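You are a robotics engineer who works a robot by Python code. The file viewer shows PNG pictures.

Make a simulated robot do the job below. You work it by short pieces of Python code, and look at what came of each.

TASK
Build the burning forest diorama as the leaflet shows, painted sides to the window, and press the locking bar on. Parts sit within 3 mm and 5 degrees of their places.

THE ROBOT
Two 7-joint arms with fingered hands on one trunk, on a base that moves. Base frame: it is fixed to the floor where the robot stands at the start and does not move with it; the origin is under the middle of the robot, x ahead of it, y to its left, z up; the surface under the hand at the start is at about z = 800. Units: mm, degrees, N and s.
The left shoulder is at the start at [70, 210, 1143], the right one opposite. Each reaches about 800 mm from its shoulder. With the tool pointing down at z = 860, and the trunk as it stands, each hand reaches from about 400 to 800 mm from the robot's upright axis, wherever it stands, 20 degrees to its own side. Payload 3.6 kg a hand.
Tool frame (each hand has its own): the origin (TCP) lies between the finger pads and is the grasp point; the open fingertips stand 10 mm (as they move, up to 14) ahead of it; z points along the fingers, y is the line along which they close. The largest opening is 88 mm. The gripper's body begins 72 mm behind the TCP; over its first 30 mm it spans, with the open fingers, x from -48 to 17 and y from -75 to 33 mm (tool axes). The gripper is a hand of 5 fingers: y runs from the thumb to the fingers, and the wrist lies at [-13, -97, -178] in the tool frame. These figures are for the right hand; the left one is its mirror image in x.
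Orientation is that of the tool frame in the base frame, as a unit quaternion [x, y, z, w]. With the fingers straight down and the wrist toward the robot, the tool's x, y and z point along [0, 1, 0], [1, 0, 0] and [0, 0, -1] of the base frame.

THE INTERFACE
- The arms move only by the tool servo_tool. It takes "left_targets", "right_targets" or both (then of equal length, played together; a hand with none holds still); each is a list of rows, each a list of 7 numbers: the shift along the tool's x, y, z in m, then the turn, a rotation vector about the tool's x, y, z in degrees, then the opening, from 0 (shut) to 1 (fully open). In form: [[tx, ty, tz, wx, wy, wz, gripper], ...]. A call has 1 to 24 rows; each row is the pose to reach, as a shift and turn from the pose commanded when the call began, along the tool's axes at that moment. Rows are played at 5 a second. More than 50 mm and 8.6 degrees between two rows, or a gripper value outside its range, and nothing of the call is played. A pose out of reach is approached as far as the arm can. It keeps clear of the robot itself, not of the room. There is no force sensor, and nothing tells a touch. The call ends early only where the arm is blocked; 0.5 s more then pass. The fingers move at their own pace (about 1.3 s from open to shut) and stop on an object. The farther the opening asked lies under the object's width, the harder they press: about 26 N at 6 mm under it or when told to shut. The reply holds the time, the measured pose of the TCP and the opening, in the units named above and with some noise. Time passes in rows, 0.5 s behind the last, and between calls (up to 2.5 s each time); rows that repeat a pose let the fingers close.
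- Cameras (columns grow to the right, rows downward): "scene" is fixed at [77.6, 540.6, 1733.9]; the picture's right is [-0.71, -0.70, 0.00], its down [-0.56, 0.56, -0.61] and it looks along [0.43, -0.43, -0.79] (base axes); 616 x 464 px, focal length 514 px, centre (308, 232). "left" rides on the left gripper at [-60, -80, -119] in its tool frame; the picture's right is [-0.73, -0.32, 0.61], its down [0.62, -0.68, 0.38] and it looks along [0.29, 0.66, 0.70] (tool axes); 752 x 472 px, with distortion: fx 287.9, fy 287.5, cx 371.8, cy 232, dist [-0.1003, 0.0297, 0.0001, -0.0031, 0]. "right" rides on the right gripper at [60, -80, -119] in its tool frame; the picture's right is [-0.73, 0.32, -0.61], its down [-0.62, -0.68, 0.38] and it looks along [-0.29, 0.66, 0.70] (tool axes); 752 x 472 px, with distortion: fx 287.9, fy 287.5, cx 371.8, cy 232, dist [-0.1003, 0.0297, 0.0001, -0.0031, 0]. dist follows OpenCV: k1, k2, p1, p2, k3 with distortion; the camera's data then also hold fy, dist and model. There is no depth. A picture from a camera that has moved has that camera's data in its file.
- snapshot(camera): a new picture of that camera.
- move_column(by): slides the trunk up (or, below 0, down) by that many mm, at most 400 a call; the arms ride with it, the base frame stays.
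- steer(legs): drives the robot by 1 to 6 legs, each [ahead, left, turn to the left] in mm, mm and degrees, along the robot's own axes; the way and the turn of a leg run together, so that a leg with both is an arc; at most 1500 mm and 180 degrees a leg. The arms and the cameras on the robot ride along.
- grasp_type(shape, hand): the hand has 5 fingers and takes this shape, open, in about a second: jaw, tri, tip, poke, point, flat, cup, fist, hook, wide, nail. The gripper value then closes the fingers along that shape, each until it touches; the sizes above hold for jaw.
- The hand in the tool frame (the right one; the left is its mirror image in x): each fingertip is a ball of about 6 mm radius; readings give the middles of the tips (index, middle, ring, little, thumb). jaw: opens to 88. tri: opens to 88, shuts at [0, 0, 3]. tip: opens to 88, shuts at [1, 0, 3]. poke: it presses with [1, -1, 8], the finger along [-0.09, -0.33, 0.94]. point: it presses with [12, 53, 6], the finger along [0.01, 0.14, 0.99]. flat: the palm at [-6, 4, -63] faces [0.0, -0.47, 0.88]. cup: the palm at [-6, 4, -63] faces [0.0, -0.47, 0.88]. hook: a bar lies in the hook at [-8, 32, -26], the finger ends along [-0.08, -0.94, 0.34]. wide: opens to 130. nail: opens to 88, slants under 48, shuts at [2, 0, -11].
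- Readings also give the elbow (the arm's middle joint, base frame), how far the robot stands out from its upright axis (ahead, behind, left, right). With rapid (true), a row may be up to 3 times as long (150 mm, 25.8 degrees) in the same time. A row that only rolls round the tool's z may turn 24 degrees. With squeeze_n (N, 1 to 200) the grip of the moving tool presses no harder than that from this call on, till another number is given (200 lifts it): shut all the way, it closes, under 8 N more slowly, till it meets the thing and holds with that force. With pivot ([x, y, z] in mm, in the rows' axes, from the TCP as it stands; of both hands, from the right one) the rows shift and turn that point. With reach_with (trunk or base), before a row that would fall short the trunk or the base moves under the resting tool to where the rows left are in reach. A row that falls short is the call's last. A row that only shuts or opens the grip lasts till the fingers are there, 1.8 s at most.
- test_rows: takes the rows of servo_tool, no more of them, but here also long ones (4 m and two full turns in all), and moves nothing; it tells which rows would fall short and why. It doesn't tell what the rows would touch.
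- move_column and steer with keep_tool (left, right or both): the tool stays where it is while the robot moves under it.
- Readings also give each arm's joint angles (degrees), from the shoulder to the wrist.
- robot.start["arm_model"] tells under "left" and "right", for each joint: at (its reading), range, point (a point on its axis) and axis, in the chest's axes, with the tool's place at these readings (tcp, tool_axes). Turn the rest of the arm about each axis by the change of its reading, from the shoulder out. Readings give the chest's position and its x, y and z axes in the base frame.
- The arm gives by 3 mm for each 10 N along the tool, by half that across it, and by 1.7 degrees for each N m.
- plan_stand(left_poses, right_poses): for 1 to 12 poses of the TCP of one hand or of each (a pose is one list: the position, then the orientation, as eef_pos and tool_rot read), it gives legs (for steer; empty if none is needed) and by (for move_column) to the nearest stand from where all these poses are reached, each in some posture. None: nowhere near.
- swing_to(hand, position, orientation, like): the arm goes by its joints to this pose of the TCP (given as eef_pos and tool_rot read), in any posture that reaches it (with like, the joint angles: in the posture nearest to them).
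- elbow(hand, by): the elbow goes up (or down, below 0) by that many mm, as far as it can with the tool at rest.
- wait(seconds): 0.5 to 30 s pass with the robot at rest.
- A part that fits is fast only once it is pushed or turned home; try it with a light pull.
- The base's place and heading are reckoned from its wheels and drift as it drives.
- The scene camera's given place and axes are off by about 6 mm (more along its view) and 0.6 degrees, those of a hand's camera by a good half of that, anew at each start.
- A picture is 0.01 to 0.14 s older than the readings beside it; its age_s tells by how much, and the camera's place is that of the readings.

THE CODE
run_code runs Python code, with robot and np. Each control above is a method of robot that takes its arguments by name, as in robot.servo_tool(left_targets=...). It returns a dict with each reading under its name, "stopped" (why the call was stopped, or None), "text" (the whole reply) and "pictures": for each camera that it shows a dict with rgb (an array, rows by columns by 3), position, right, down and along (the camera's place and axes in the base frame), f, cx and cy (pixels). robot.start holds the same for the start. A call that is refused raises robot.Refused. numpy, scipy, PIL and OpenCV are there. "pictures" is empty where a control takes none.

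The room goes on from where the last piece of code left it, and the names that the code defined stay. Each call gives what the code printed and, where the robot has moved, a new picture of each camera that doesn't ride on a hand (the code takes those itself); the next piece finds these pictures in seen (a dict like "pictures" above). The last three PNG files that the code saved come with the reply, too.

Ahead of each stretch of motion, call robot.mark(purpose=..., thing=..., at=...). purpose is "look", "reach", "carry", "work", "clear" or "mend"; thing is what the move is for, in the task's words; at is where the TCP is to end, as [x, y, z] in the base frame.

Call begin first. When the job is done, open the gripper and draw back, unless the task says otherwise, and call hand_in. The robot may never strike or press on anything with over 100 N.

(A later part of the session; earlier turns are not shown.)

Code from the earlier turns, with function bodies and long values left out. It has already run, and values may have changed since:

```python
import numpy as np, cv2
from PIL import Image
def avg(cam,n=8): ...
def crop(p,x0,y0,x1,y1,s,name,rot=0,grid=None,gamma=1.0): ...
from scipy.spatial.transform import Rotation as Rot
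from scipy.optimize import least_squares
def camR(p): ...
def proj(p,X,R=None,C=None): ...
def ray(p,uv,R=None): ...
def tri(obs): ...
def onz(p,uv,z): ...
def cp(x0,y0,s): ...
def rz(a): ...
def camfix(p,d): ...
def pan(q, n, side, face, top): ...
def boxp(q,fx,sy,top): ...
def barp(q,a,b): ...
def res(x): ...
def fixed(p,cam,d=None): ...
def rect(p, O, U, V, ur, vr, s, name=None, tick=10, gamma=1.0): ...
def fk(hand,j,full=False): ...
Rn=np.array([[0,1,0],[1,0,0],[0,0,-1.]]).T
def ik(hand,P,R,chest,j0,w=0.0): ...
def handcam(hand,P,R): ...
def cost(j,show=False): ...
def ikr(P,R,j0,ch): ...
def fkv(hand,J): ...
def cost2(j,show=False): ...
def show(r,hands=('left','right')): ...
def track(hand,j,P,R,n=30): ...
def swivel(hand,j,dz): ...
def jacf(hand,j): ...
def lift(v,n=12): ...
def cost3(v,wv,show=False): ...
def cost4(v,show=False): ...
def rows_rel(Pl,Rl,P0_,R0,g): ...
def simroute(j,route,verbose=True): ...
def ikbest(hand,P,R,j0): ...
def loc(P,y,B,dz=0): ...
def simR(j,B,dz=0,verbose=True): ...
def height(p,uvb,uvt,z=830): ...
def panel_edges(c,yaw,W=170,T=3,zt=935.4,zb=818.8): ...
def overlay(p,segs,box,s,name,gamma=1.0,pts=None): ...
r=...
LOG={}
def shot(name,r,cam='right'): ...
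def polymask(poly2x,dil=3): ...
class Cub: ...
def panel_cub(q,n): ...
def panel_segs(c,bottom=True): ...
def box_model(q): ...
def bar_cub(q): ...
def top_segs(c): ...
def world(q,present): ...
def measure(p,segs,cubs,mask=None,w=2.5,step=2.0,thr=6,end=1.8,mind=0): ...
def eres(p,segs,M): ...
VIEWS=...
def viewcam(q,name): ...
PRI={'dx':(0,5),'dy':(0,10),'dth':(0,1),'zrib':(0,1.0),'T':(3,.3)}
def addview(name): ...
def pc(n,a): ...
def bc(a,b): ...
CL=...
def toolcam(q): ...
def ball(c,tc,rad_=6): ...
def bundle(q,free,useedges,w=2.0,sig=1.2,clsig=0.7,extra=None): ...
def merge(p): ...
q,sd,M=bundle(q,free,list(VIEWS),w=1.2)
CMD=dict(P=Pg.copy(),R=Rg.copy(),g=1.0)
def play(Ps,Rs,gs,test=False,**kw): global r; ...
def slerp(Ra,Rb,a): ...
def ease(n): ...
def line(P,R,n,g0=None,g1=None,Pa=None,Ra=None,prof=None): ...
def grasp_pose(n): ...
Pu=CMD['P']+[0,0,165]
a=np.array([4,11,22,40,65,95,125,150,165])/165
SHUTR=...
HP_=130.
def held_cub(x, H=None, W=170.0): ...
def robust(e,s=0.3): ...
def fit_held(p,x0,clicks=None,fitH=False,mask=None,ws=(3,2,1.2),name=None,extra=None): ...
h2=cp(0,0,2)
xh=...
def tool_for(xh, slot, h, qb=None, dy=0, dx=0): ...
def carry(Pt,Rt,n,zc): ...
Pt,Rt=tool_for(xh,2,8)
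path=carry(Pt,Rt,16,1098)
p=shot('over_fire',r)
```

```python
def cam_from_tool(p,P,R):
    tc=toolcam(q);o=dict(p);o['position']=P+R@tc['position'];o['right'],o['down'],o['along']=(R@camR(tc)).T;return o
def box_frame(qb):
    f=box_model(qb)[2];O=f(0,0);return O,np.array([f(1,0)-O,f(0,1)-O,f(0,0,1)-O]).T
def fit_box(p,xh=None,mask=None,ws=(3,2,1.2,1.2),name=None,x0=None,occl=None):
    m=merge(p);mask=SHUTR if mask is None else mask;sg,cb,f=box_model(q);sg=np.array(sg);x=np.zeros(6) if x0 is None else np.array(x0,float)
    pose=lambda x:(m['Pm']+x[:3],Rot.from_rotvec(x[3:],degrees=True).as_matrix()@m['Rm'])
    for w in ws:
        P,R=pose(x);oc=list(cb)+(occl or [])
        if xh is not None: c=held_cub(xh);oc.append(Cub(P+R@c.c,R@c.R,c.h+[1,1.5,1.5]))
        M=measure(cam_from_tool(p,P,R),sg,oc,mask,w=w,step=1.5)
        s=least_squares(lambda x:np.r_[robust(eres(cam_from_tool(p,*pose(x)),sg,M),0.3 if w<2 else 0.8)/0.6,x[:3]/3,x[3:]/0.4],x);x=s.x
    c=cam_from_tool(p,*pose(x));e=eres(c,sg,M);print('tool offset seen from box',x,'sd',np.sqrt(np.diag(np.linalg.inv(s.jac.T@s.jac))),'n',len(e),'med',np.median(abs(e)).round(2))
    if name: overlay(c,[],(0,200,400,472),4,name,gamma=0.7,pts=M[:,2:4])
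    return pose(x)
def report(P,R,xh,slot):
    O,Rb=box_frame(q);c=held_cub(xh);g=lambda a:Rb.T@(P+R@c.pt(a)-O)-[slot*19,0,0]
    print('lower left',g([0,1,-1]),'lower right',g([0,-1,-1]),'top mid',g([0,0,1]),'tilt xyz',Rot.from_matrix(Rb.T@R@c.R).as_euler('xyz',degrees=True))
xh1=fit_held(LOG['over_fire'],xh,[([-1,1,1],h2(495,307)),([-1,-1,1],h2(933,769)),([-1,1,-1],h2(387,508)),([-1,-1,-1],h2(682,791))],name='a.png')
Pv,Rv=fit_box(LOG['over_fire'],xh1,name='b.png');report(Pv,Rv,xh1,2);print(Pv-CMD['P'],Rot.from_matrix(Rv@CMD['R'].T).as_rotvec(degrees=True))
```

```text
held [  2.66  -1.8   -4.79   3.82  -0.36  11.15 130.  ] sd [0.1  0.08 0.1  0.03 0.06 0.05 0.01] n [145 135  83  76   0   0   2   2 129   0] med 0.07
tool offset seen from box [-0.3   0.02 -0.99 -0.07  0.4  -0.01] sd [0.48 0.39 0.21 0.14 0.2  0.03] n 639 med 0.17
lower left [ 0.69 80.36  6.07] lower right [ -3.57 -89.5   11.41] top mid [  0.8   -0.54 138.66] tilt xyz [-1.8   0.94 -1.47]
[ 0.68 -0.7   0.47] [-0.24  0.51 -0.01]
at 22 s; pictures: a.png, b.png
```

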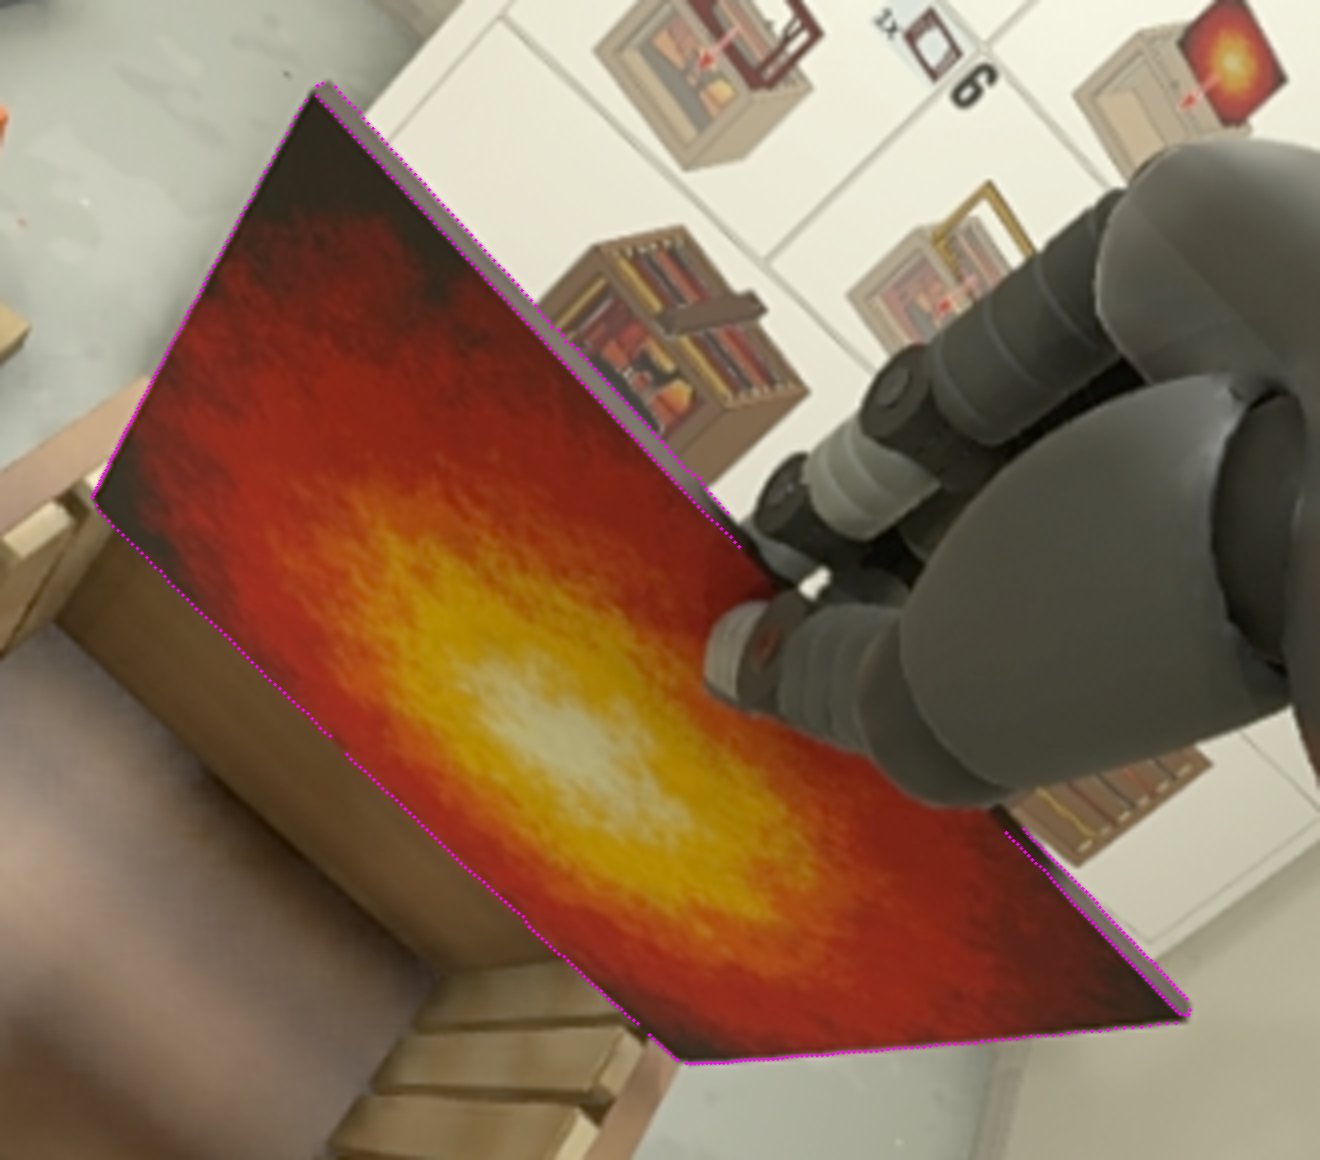

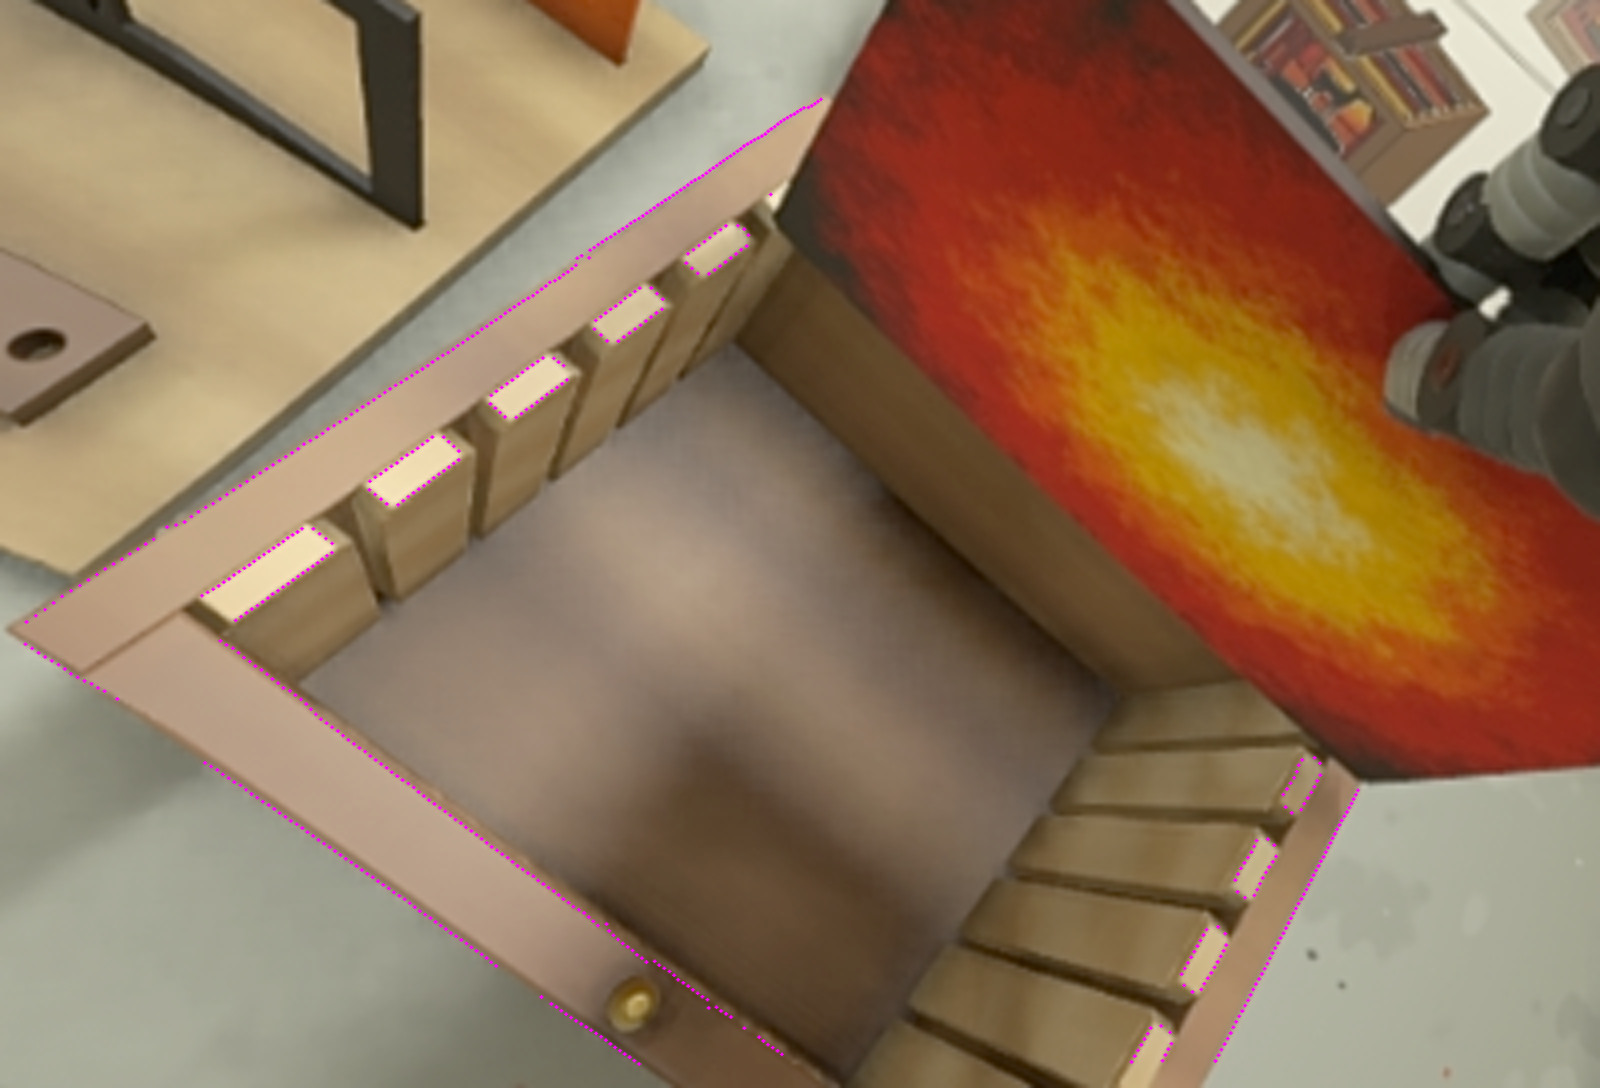

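```python
def held_mask(xh,base=None):
    tc=toolcam(q);c=held_cub(xh);P=[]
    for A,B_ in panel_segs(c): P+=list(proj(tc,A+np.linspace(0,1,8)[:,None]*(B_-A)))
    m=np.zeros((472,752),np.uint8);cv2.fillConvexPoly(m,cv2.convexHull(np.array(P).round().astype(np.int32)),1)
    return cv2.dilate(m,np.ones((5,5),np.uint8))|(SHUTR if base is None else base)
rest=['or','bk','red','ye','bar']
VIEWS['R4']=(merge(LOG['grip_fire']),'R',1,held_mask([0,-1,-4.3,0,0,0]),rest);addview('R4')
VIEWS['R5']=(merge(LOG['up_fire']),'R',1,held_mask(xh),rest);addview('R5')
VIEWS['R6']=(merge(LOG['over_fire']),'R',1,held_mask(xh1),rest);addview('R6')
q['brx']=q['bry']=0.;PRI['brx']=PRI['bry']=(0,0.1)
free=[k for k in q if k not in('barT','bH','rend')]
for w in (2.0,1.2,1.0): q,sd,M=bundle(q,free,list(VIEWS),w=w)
print(' | '.join(f'{k} {q[k]:.2f}+-{sd[k]:.2f}' for k in free if not k[2:3]=='_' or k[0] not in 'RL'))
for v in M: e=eres(viewcam(q,v),world(q,VIEWS[v][4])[0],M[v]);print(v,len(e),np.median(abs(e)).round(2),np.round([q.get(f'{v}_{i}',0) for i in range(6)],2))
xh1=fit_held(LOG['over_fire'],xh1)
Pv,Rv=fit_box(LOG['over_fire'],xh1);report(Pv,Rv,xh1,2);print(Pv-CMD['P'],Rot.from_matrix(Rv@CMD['R'].T).as_rotvec(degrees=True))
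O,Rb=box_frame(q);c=cam_from_tool(LOG['over_fire'],Pv,Rv)
a=rect(c,O,-Rb[:,1],-Rb[:,0],(-100,-70),(-70,70),8,tick=5,gamma=0.8);b=rect(c,O,-Rb[:,1],-Rb[:,0],(70,100),(-70,70),8,tick=5,gamma=0.8)
c0=viewcam(q,'R0');a0=rect(c0,O,-Rb[:,1],-Rb[:,0],(-100,-70),(-70,70),8,tick=5,gamma=0.8);b0=rect(c0,O,-Rb[:,1],-Rb[:,0],(70,100),(-70,70),8,tick=5,gamma=0.8)
Image.fromarray(np.hstack([a,b,a0,b0])).save('a.png')
```

```text
W 169.87+-0.20 | T 2.97+-0.03 | Zt 935.13+-0.65 | Zr 818.13+-0.81 | bx 478.30+-0.82 | by -15.15+-0.56 | byaw -2.30+-0.09 | bW 191.25+-0.40 | bD 134.01+-0.30 | bZ 945.36+-0.69 | Z0 802.74+-1.34 | or_x 565.02+-0.75 | or_y 229.01+-0.49 | bk_x 497.47+-0.73 | bk_y 220.32+-0.48 | red_x 539.62+-0.77 | red_y 427.37+-0.47 | fire_x 472.07+-0.75 | fire_y 418.57+-0.46 | ye_x 404.37+-0.72 | ye_y 410.02+-0.46 | ryaw 7.34+-0.07 | barx 438.06+-0.73 | bary 212.88+-0.49 | baryaw 7.34+-0.13 | barL 139.79+-0.38 | barW 23.81+-0.21 | barZ 832.31+-0.78 | holeD 124.06+-0.77 | S0 2.91+-2.99 | S1 -0.69+-2.96 | S2 1.23+-1.44 | S3 -0.56+-0.16 | S4 -0.19+-0.16 | S5 0.29+-0.12 | L0 -3.84+-0.84 | L1 -0.30+-0.94 | L2 0.89+-1.01 | L3 -0.00+-0.13 | L4 0.26+-0.12 | L5 -0.02+-0.12 | R0 -1.31+-0.39 | R1 0.79+-0.42 | R2 1.81+-0.77 | R3 -0.39+-0.07 | R4 -0.00+-0.06 | R5 0.21+-0.06 | dx -0.68+-0.60 | dy -7.85+-0.56 | dth 0.06+-0.09 | wi 85.44+-0.20 | di 57.27+-0.14 | ri 80.00+-0.19 | zrib 0.03+-0.33 | pitch 18.98+-0.09 | mouth 7.82+-0.26 | or_lean -0.07+-0.11 | bk_lean -0.08+-0.08 | red_lean -0.11+-0.16 | fire_lean -0.07+-0.14 | ye_lean -0.01+-0.09 | brx -0.05+-0.09 | bry 0.05+-0.09
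S0 636 0.2 [0 0 0 0 0 0]
L0 1158 0.21 [ 0.05  0.07  0.05 -0.03  0.03 -0.01]
R0 1206 0.09 [ 0.04  0.06  0.49  0.02 -0.09  0.03]
R1 1048 0.13 [-0.09 -0.13 -0.32  0.02 -0.02  0.01]
R2 434 0.07 [-0.43 -0.01  0.01 -0.01  0.11 -0.03]
R3 1126 0.06 [ 0.38  0.18  0.2  -0.07 -0.07 -0.04]
R4 776 0.07 [-0.14 -0.15 -0.34 -0.01  0.07  0.03]
R5 560 0.09 [ 0.   -0.    0.   -0.03  0.07 -0.01]
R6 570 0.08 [ 0.2  -0.01 -0.09  0.03 -0.01 -0.03]
held [  2.72  -1.76  -4.74   3.82  -0.37  11.25 130.  ] sd [0.1  0.08 0.1  0.03 0.06 0.05 0.01] n [145 135  83  76   0   0   2   2 129   0] med 0.07
tool offset seen from box [ 0.45 -0.34 -0.55  0.1   0.35 -0.17] sd [0.55 0.58 0.24 0.21 0.22 0.06] n 422 med 0.19
lower left [ 3.1  80.07  6.14] lower right [ -1.49 -89.8   10.82] top mid [  2.84  -1.34 138.41] tilt xyz [-1.58  0.86 -1.57]
[ 1.42 -1.06  0.91] [-0.07  0.46 -0.17]
at 22 s; pictures: a.png
```

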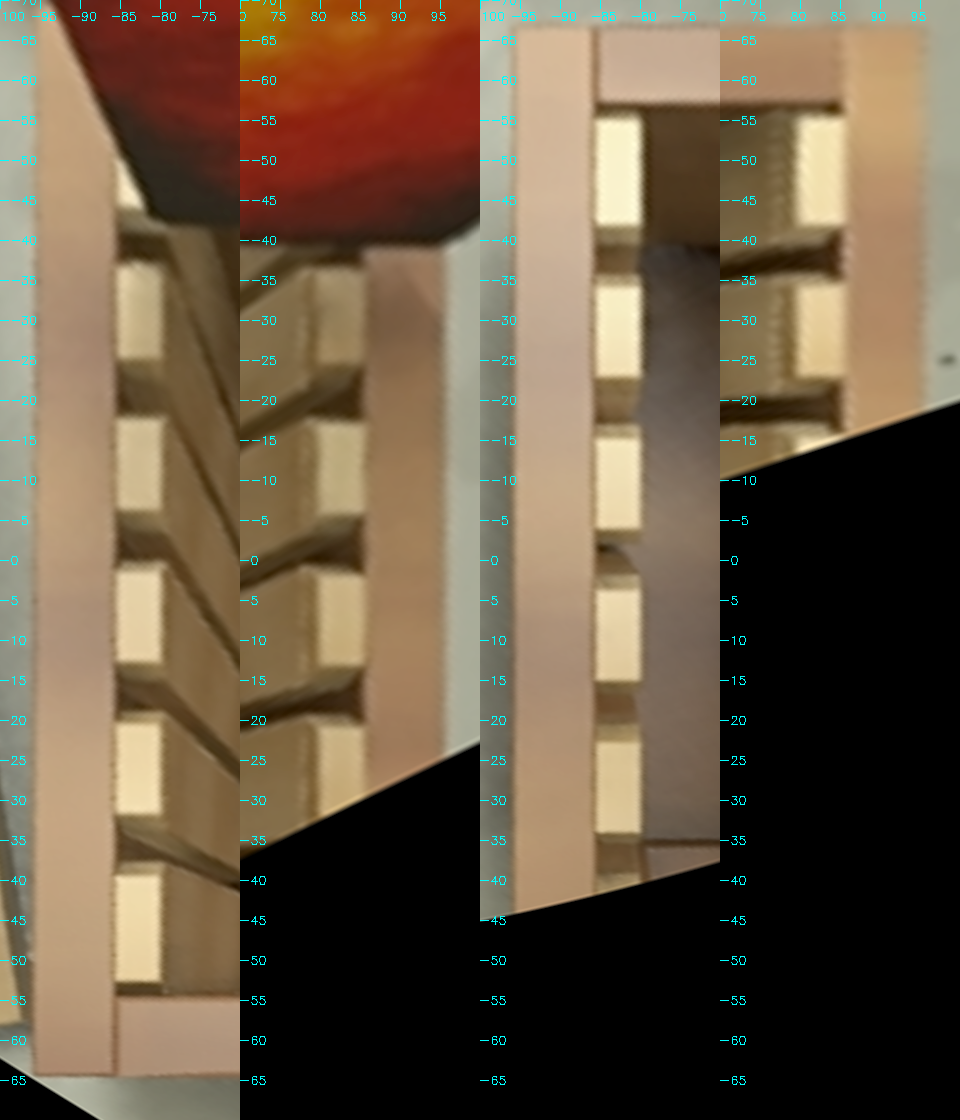

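```python
B6=cp(0,200,4);bf=lambda x,y:(lambda q:box_model(q)[2](x(q) if callable(x) else x,y(q) if callable(y) else y))
CL+=[('R6',B6(7,629),lambda q:box_model(q)[2](-q['bD']/2,q['bW']/2)),('R6',B6(84,673),lambda q:box_model(q)[2](-q['bD']/2,q['wi'])),('R6',B6(186,613),lambda q:box_model(q)[2](-q['di'],q['wi'])),
('R6',B6(336,546),lambda q:box_model(q)[2](-38-q['mouth']/2,q['ri'])),('R6',B6(461,452),lambda q:box_model(q)[2](-19-q['mouth']/2,q['ri'])),('R6',B6(392,507),lambda q:box_model(q)[2](-38+q['mouth']/2,q['ri'])),('R6',B6(573,373),lambda q:box_model(q)[2](-q['mouth']/2,q['ri'])),('R6',B6(667,302),lambda q:box_model(q)[2](19-q['mouth']/2,q['ri']))]
for v in VIEWS:
    if v!='S0':
        for i in range(6): PRI[f'{v}_{i}']=(0,0.6 if i<3 else 0.15)
q['bx']+=2;q['R6_0']=-0.3;q['R6_4']=0.1
q,sd,M=bundle(q,free,['R3','R4','R5'],w=1.2,clsig=0.3)
for w in (1.5,1.2,1.0): q,sd,M=bundle(q,free,list(VIEWS),w=w)
print(' | '.join(f'{k} {q[k]:.2f}+-{sd[k]:.2f}' for k in free if not k[2:3]=='_' or k[0] not in 'RL'))
for v in M: e=eres(viewcam(q,v),world(q,VIEWS[v][4])[0],M[v]);print(v,len(e),np.median(abs(e)).round(2),np.round([q.get(f'{v}_{i}',0) for i in range(6)],2))
overlay(viewcam(q,'R6'),world(q,rest)[0],(0,120,400,472),4,'a.png',gamma=0.7)
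```

```text
W 169.89+-0.21 | T 2.97+-0.03 | Zt 935.33+-0.79 | Zr 818.29+-0.94 | bx 480.59+-1.00 | by -15.42+-0.67 | byaw -1.91+-0.10 | bW 191.51+-0.43 | bD 133.28+-0.26 | bZ 945.47+-0.83 | Z0 803.08+-1.42 | or_x 565.84+-0.91 | or_y 229.37+-0.58 | bk_x 498.35+-0.88 | bk_y 220.31+-0.56 | red_x 539.53+-0.92 | red_y 427.63+-0.55 | fire_x 472.04+-0.89 | fire_y 418.55+-0.55 | ye_x 404.34+-0.87 | ye_y 409.70+-0.55 | ryaw 7.59+-0.09 | barx 438.95+-0.89 | bary 212.59+-0.57 | baryaw 7.61+-0.14 | barL 139.85+-0.38 | barW 23.81+-0.20 | barZ 832.42+-0.91 | holeD 124.13+-0.77 | S0 3.49+-3.04 | S1 -1.12+-2.97 | S2 1.01+-1.57 | S3 -0.58+-0.16 | S4 -0.22+-0.17 | S5 0.10+-0.13 | L0 -3.38+-1.00 | L1 0.07+-1.07 | L2 0.02+-1.21 | L3 -0.07+-0.16 | L4 0.20+-0.15 | L5 -0.11+-0.15 | R0 -1.17+-0.43 | R1 1.13+-0.45 | R2 1.47+-0.97 | R3 -0.28+-0.08 | R4 -0.09+-0.08 | R5 0.04+-0.08 | dx 0.79+-0.76 | dy -7.84+-0.71 | dth 0.15+-0.11 | wi 85.53+-0.22 | di 56.86+-0.13 | ri 80.14+-0.21 | zrib -0.41+-0.33 | pitch 19.05+-0.08 | mouth 7.74+-0.16 | or_lean -0.09+-0.11 | bk_lean -0.09+-0.08 | red_lean -0.12+-0.16 | fire_lean -0.09+-0.14 | ye_lean -0.01+-0.09 | brx -0.01+-0.09 | bry 0.02+-0.09
S0 632 0.2 [0 0 0 0 0 0]
L0 1158 0.19 [ 0.06  0.14  0.12 -0.06  0.05  0.02]
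R0 1206 0.1 [ 0.2   0.12  0.46  0.04 -0.14  0.01]
R1 1047 0.14 [-0.23 -0.24 -0.17  0.02  0.02 -0.02]
R2 437 0.07 [-0.65  0.04  0.08 -0.03  0.14  0.  ]
R3 1126 0.06 [ 0.5   0.15  0.18 -0.07 -0.08 -0.01]
R4 778 0.08 [-0.01 -0.27 -0.34 -0.    0.06  0.07]
R5 552 0.08 [ 0.2   0.01 -0.01 -0.03  0.07  0.02]
R6 1077 0.1 [-0.05  0.1  -0.31  0.01  0.07 -0.03]
at 22 s; pictures: a.png
```

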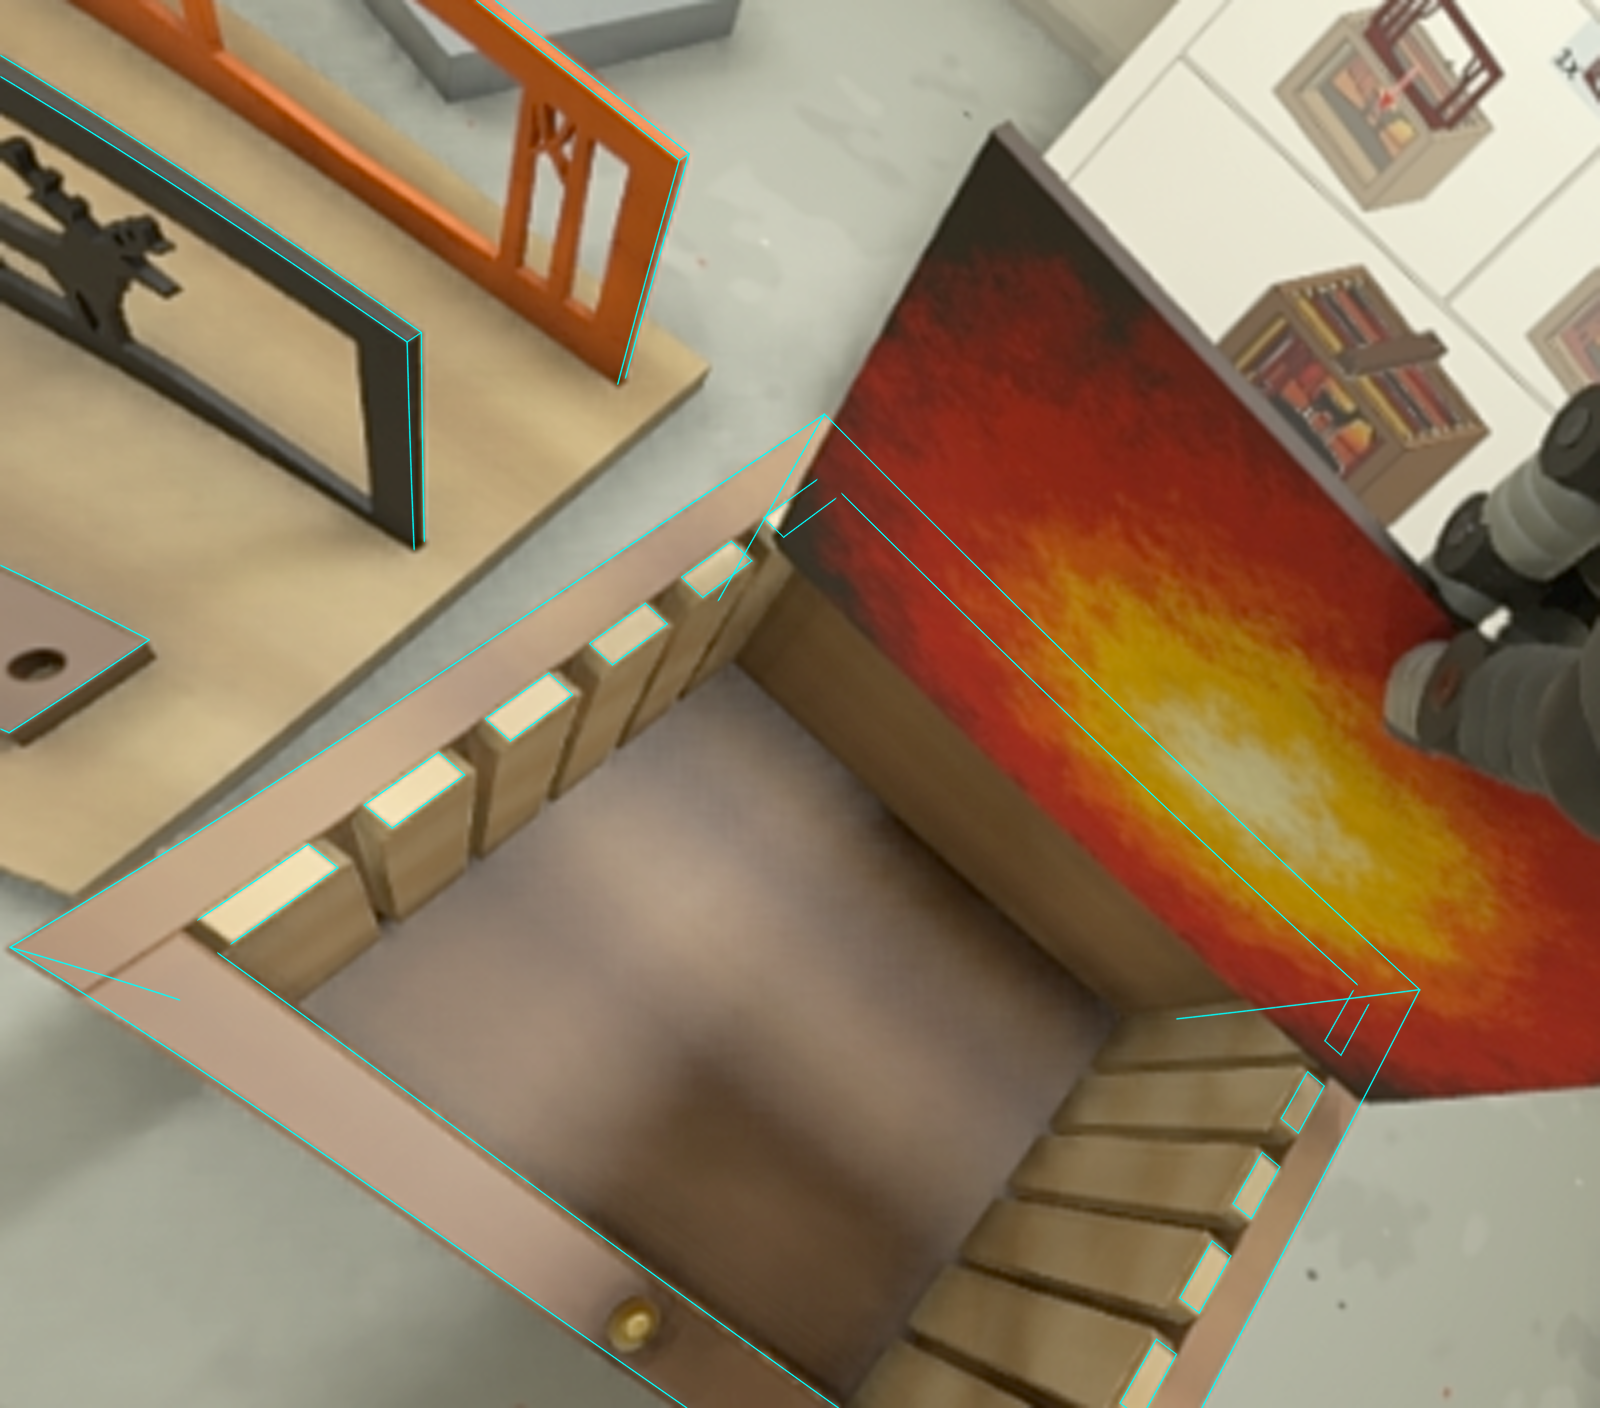

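```python
def fit_box(p,xh=None,mask=None,ws=(1.5,1.2,1.0),name=None,occl=None):
    m=merge(p);mask=SHUTR if mask is None else mask;sg,cb,f=box_model(q);sg=np.array(sg)
    pose=lambda x:(m['Pm']+x[:3],Rot.from_rotvec(x[3:],degrees=True).as_matrix()@m['Rm'])
    def meas(x,w):
        P,R=pose(x);oc=list(cb)+(occl or [])
        if xh is not None: c=held_cub(xh);oc.append(Cub(P+R@c.c,R@c.R,c.h+[0.7,1.,1.]))
        return measure(cam_from_tool(p,P,R),sg,oc,mask,w=w,step=1.5)
    best=None
    for dx,dy in [(a,b) for a in(0,-1.5,1.5) for b in(0,-1.5,1.5)]:
        x=np.array([dx,dy,0,0,0,0.])
        for w in ws:
            M=meas(x,w);s=least_squares(lambda x:np.r_[robust(eres(cam_from_tool(p,*pose(x)),sg,M))/0.6,x[:3]/2,x[3:]/0.2],x,max_nfev=10);x=s.x
        e=eres(cam_from_tool(p,*pose(x)),sg,M);sc=np.exp(-(e/0.3)**2).sum()
        if best is None or sc>best[0]: best=(sc,x,M,e,s)
    sc,x,M,e,s=best;print('tool offset seen from box',x,'n',len(e),'score',round(sc),'med',np.median(abs(e)).round(2))
    if name: overlay(cam_from_tool(p,*pose(x)),[],(0,200,400,472),4,name,gamma=0.7,pts=M[:,2:4])
    return pose(x)
def corrected(Pt,Rt,Pv,Rv):
    # command that moves the tool from where it is seen (Pv,Rv) to (Pt,Rt)
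    return CMD['P']+(Pt-Pv),Rt@Rv.T@CMD['R']
xh1=fit_held(LOG['over_fire'],xh1)
Pv,Rv=fit_box(LOG['over_fire'],xh1);report(Pv,Rv,xh1,2)
Pt,Rt=corrected(*tool_for(xh1,2,3),Pv,Rv);print(Pt-CMD['P'],Rot.from_matrix(Rt@CMD['R'].T).as_rotvec(degrees=True))
path=line(Pt,Rt,4);play(*path,test=True)
robot.mark(purpose='carry',thing='fire panel',at=Pt.round(1).tolist())
play(*path)
p=shot('al_fire',r);xh2=fit_held(p,xh1,name='a.png');Pv,Rv=fit_box(p,xh2,name='b.png');report(Pv,Rv,xh2,2)
```

```text
held [  2.77  -1.99  -4.92   3.84  -0.4   11.03 130.  ] sd [0.1  0.08 0.1  0.03 0.06 0.05 0.01] n [145 135  83  76   0   0   2   2 129   0] med 0.07
tool offset seen from box [-0.02 -0.04 -0.39  0.07  0.15 -0.02] n 647 score 407 med 0.15
lower left [ 0.46 80.15  6.19] lower right [ -4.2  -89.71  11.16] top mid [ -0.15  -1.03 138.61] tilt xyz [-1.67  0.71 -1.59]
[ 0.32  1.23 -5.64] [ 1.64 -0.79  1.58]
every row is in reach
t 23.1 stopped None chest [-39.7, 420.8, 1293.8] base [-41.9, 419.8, 0.0] out [597.0, 267.0, 581.0, 563.0]
  right [521.0, -17.1, 1074.6] [-0.06 -3.98  8.85] open 0.0 j [108.2, 76.3, -120.9, 90.5, -90.5, 35.8, -173.2] elb [132.1, -81.3, 1308.1]
  cmd [ 520.39  -18.28 1072.6 ] tips [[1.2, 3.9, 4.1], [-8.3, 1.5, 2.6], [-21.9, -2.1, -1.7], [-34.6, 0.9, -9.4], [0.0, -6.7, 2.0]]
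held [  3.08   0.43  -1.91   4.46  -0.83  11.86 130.  ] sd [0.29 0.21 0.26 0.09 0.19 0.15 0.01] n [35 45  6 21  0  0  0  0 35  0] med 0.47
tool offset seen from box [ 0.16 -0.2  -0.43  0.03  0.13  0.01] n 503 score 343 med 0.12
lower left [ 2.14 86.71 -0.9 ] lower right [ -1.01 -83.25   0.68] top mid [  1.76   2.91 129.88] tilt xyz [-0.53  0.51 -1.07]
at 23 s; pictures: scene, a.png, b.png
```

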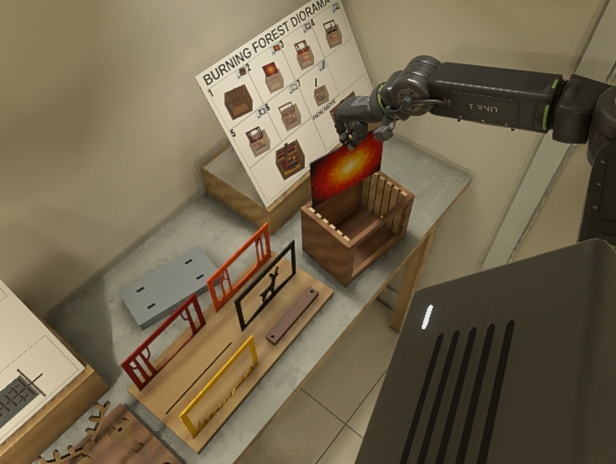

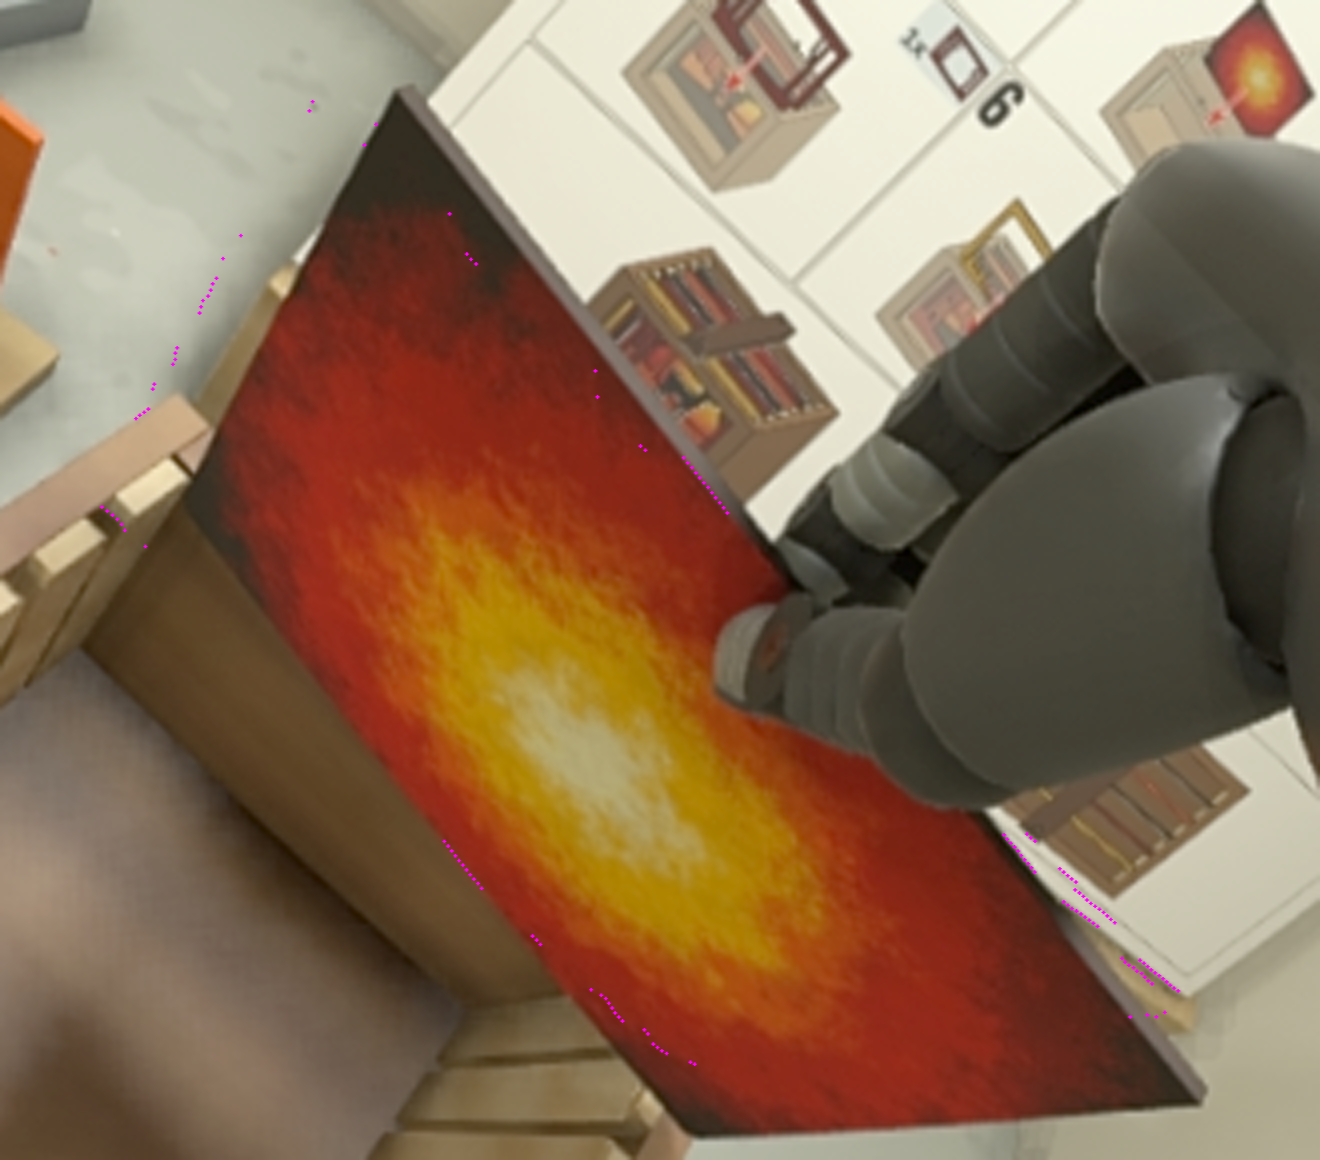

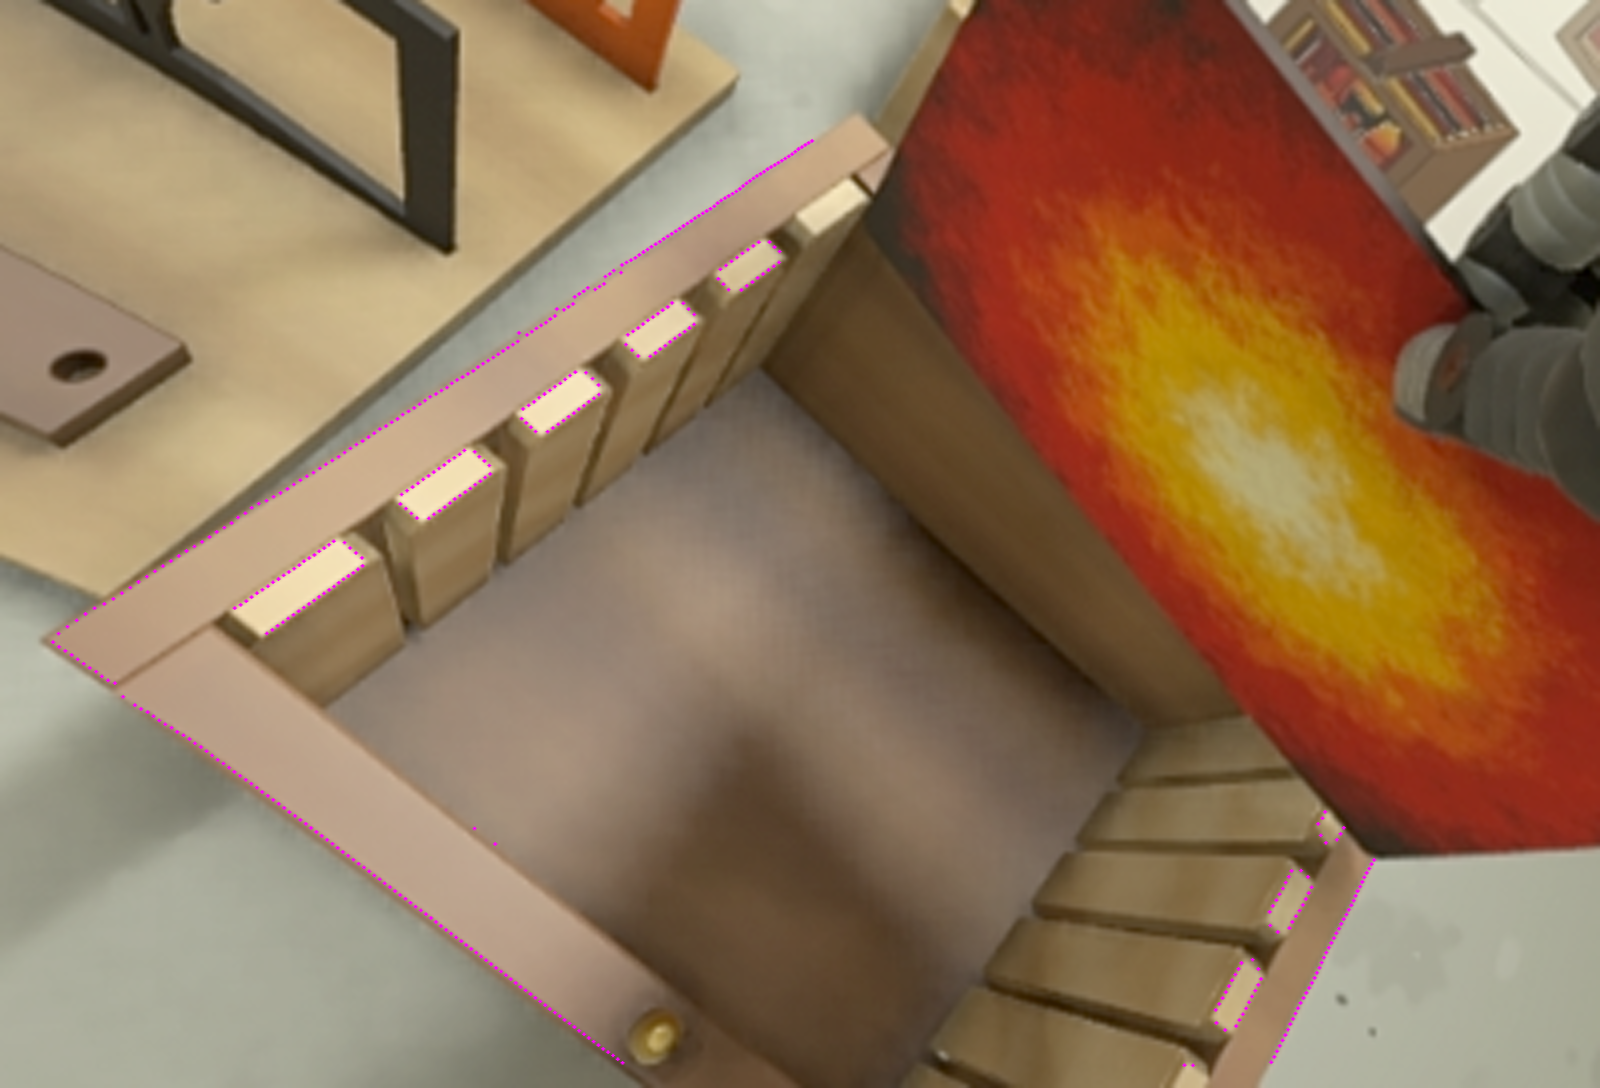

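```python
h4=cp(170,130,4)
xh2=fit_held(LOG['al_fire'],xh1,[([-1,1,1],h4(395,93)),([-1,-1,1],h4(1202,1105)),([-1,1,-1],h4(184,508)),([-1,-1,-1],h4(695,1137))],name='a.png')
Pv,Rv=fit_box(LOG['al_fire'],xh2);report(Pv,Rv,xh2,2)
ims=[cv2.resize((255*(LOG[k]['rgb'][200:350,320:480]/255.)**0.6).astype(np.uint8),None,fx=5,fy=5,interpolation=cv2.INTER_CUBIC) for k in('grip_fire','up_fire','over_fire','al_fire')]
Image.fromarray(np.vstack([np.hstack(ims[:2]),np.hstack(ims[2:])])).save('b.png')
crop(avg('scene'),295,95,425,255,8,'c.png',gamma=0.7)
```

```text
held [  0.99  -1.53  -5.3    3.8   -3.94  20.08 130.  ] sd [0.11 0.08 0.08 0.03 0.06 0.05 0.01] n [148 131  83  72   0   0   2   2 132   0] med 0.06
tool offset seen from box [ 0.1  -0.22 -0.36  0.04  0.1   0.02] n 541 score 367 med 0.12
lower left [14.11 76.75 -1.34] lower right [-13.6  -90.71   8.16] top mid [ -0.07   0.44 133.2 ] tilt xyz [-3.21 -0.67 -9.36]
at 23 s; pictures: a.png, b.png, c.png
```

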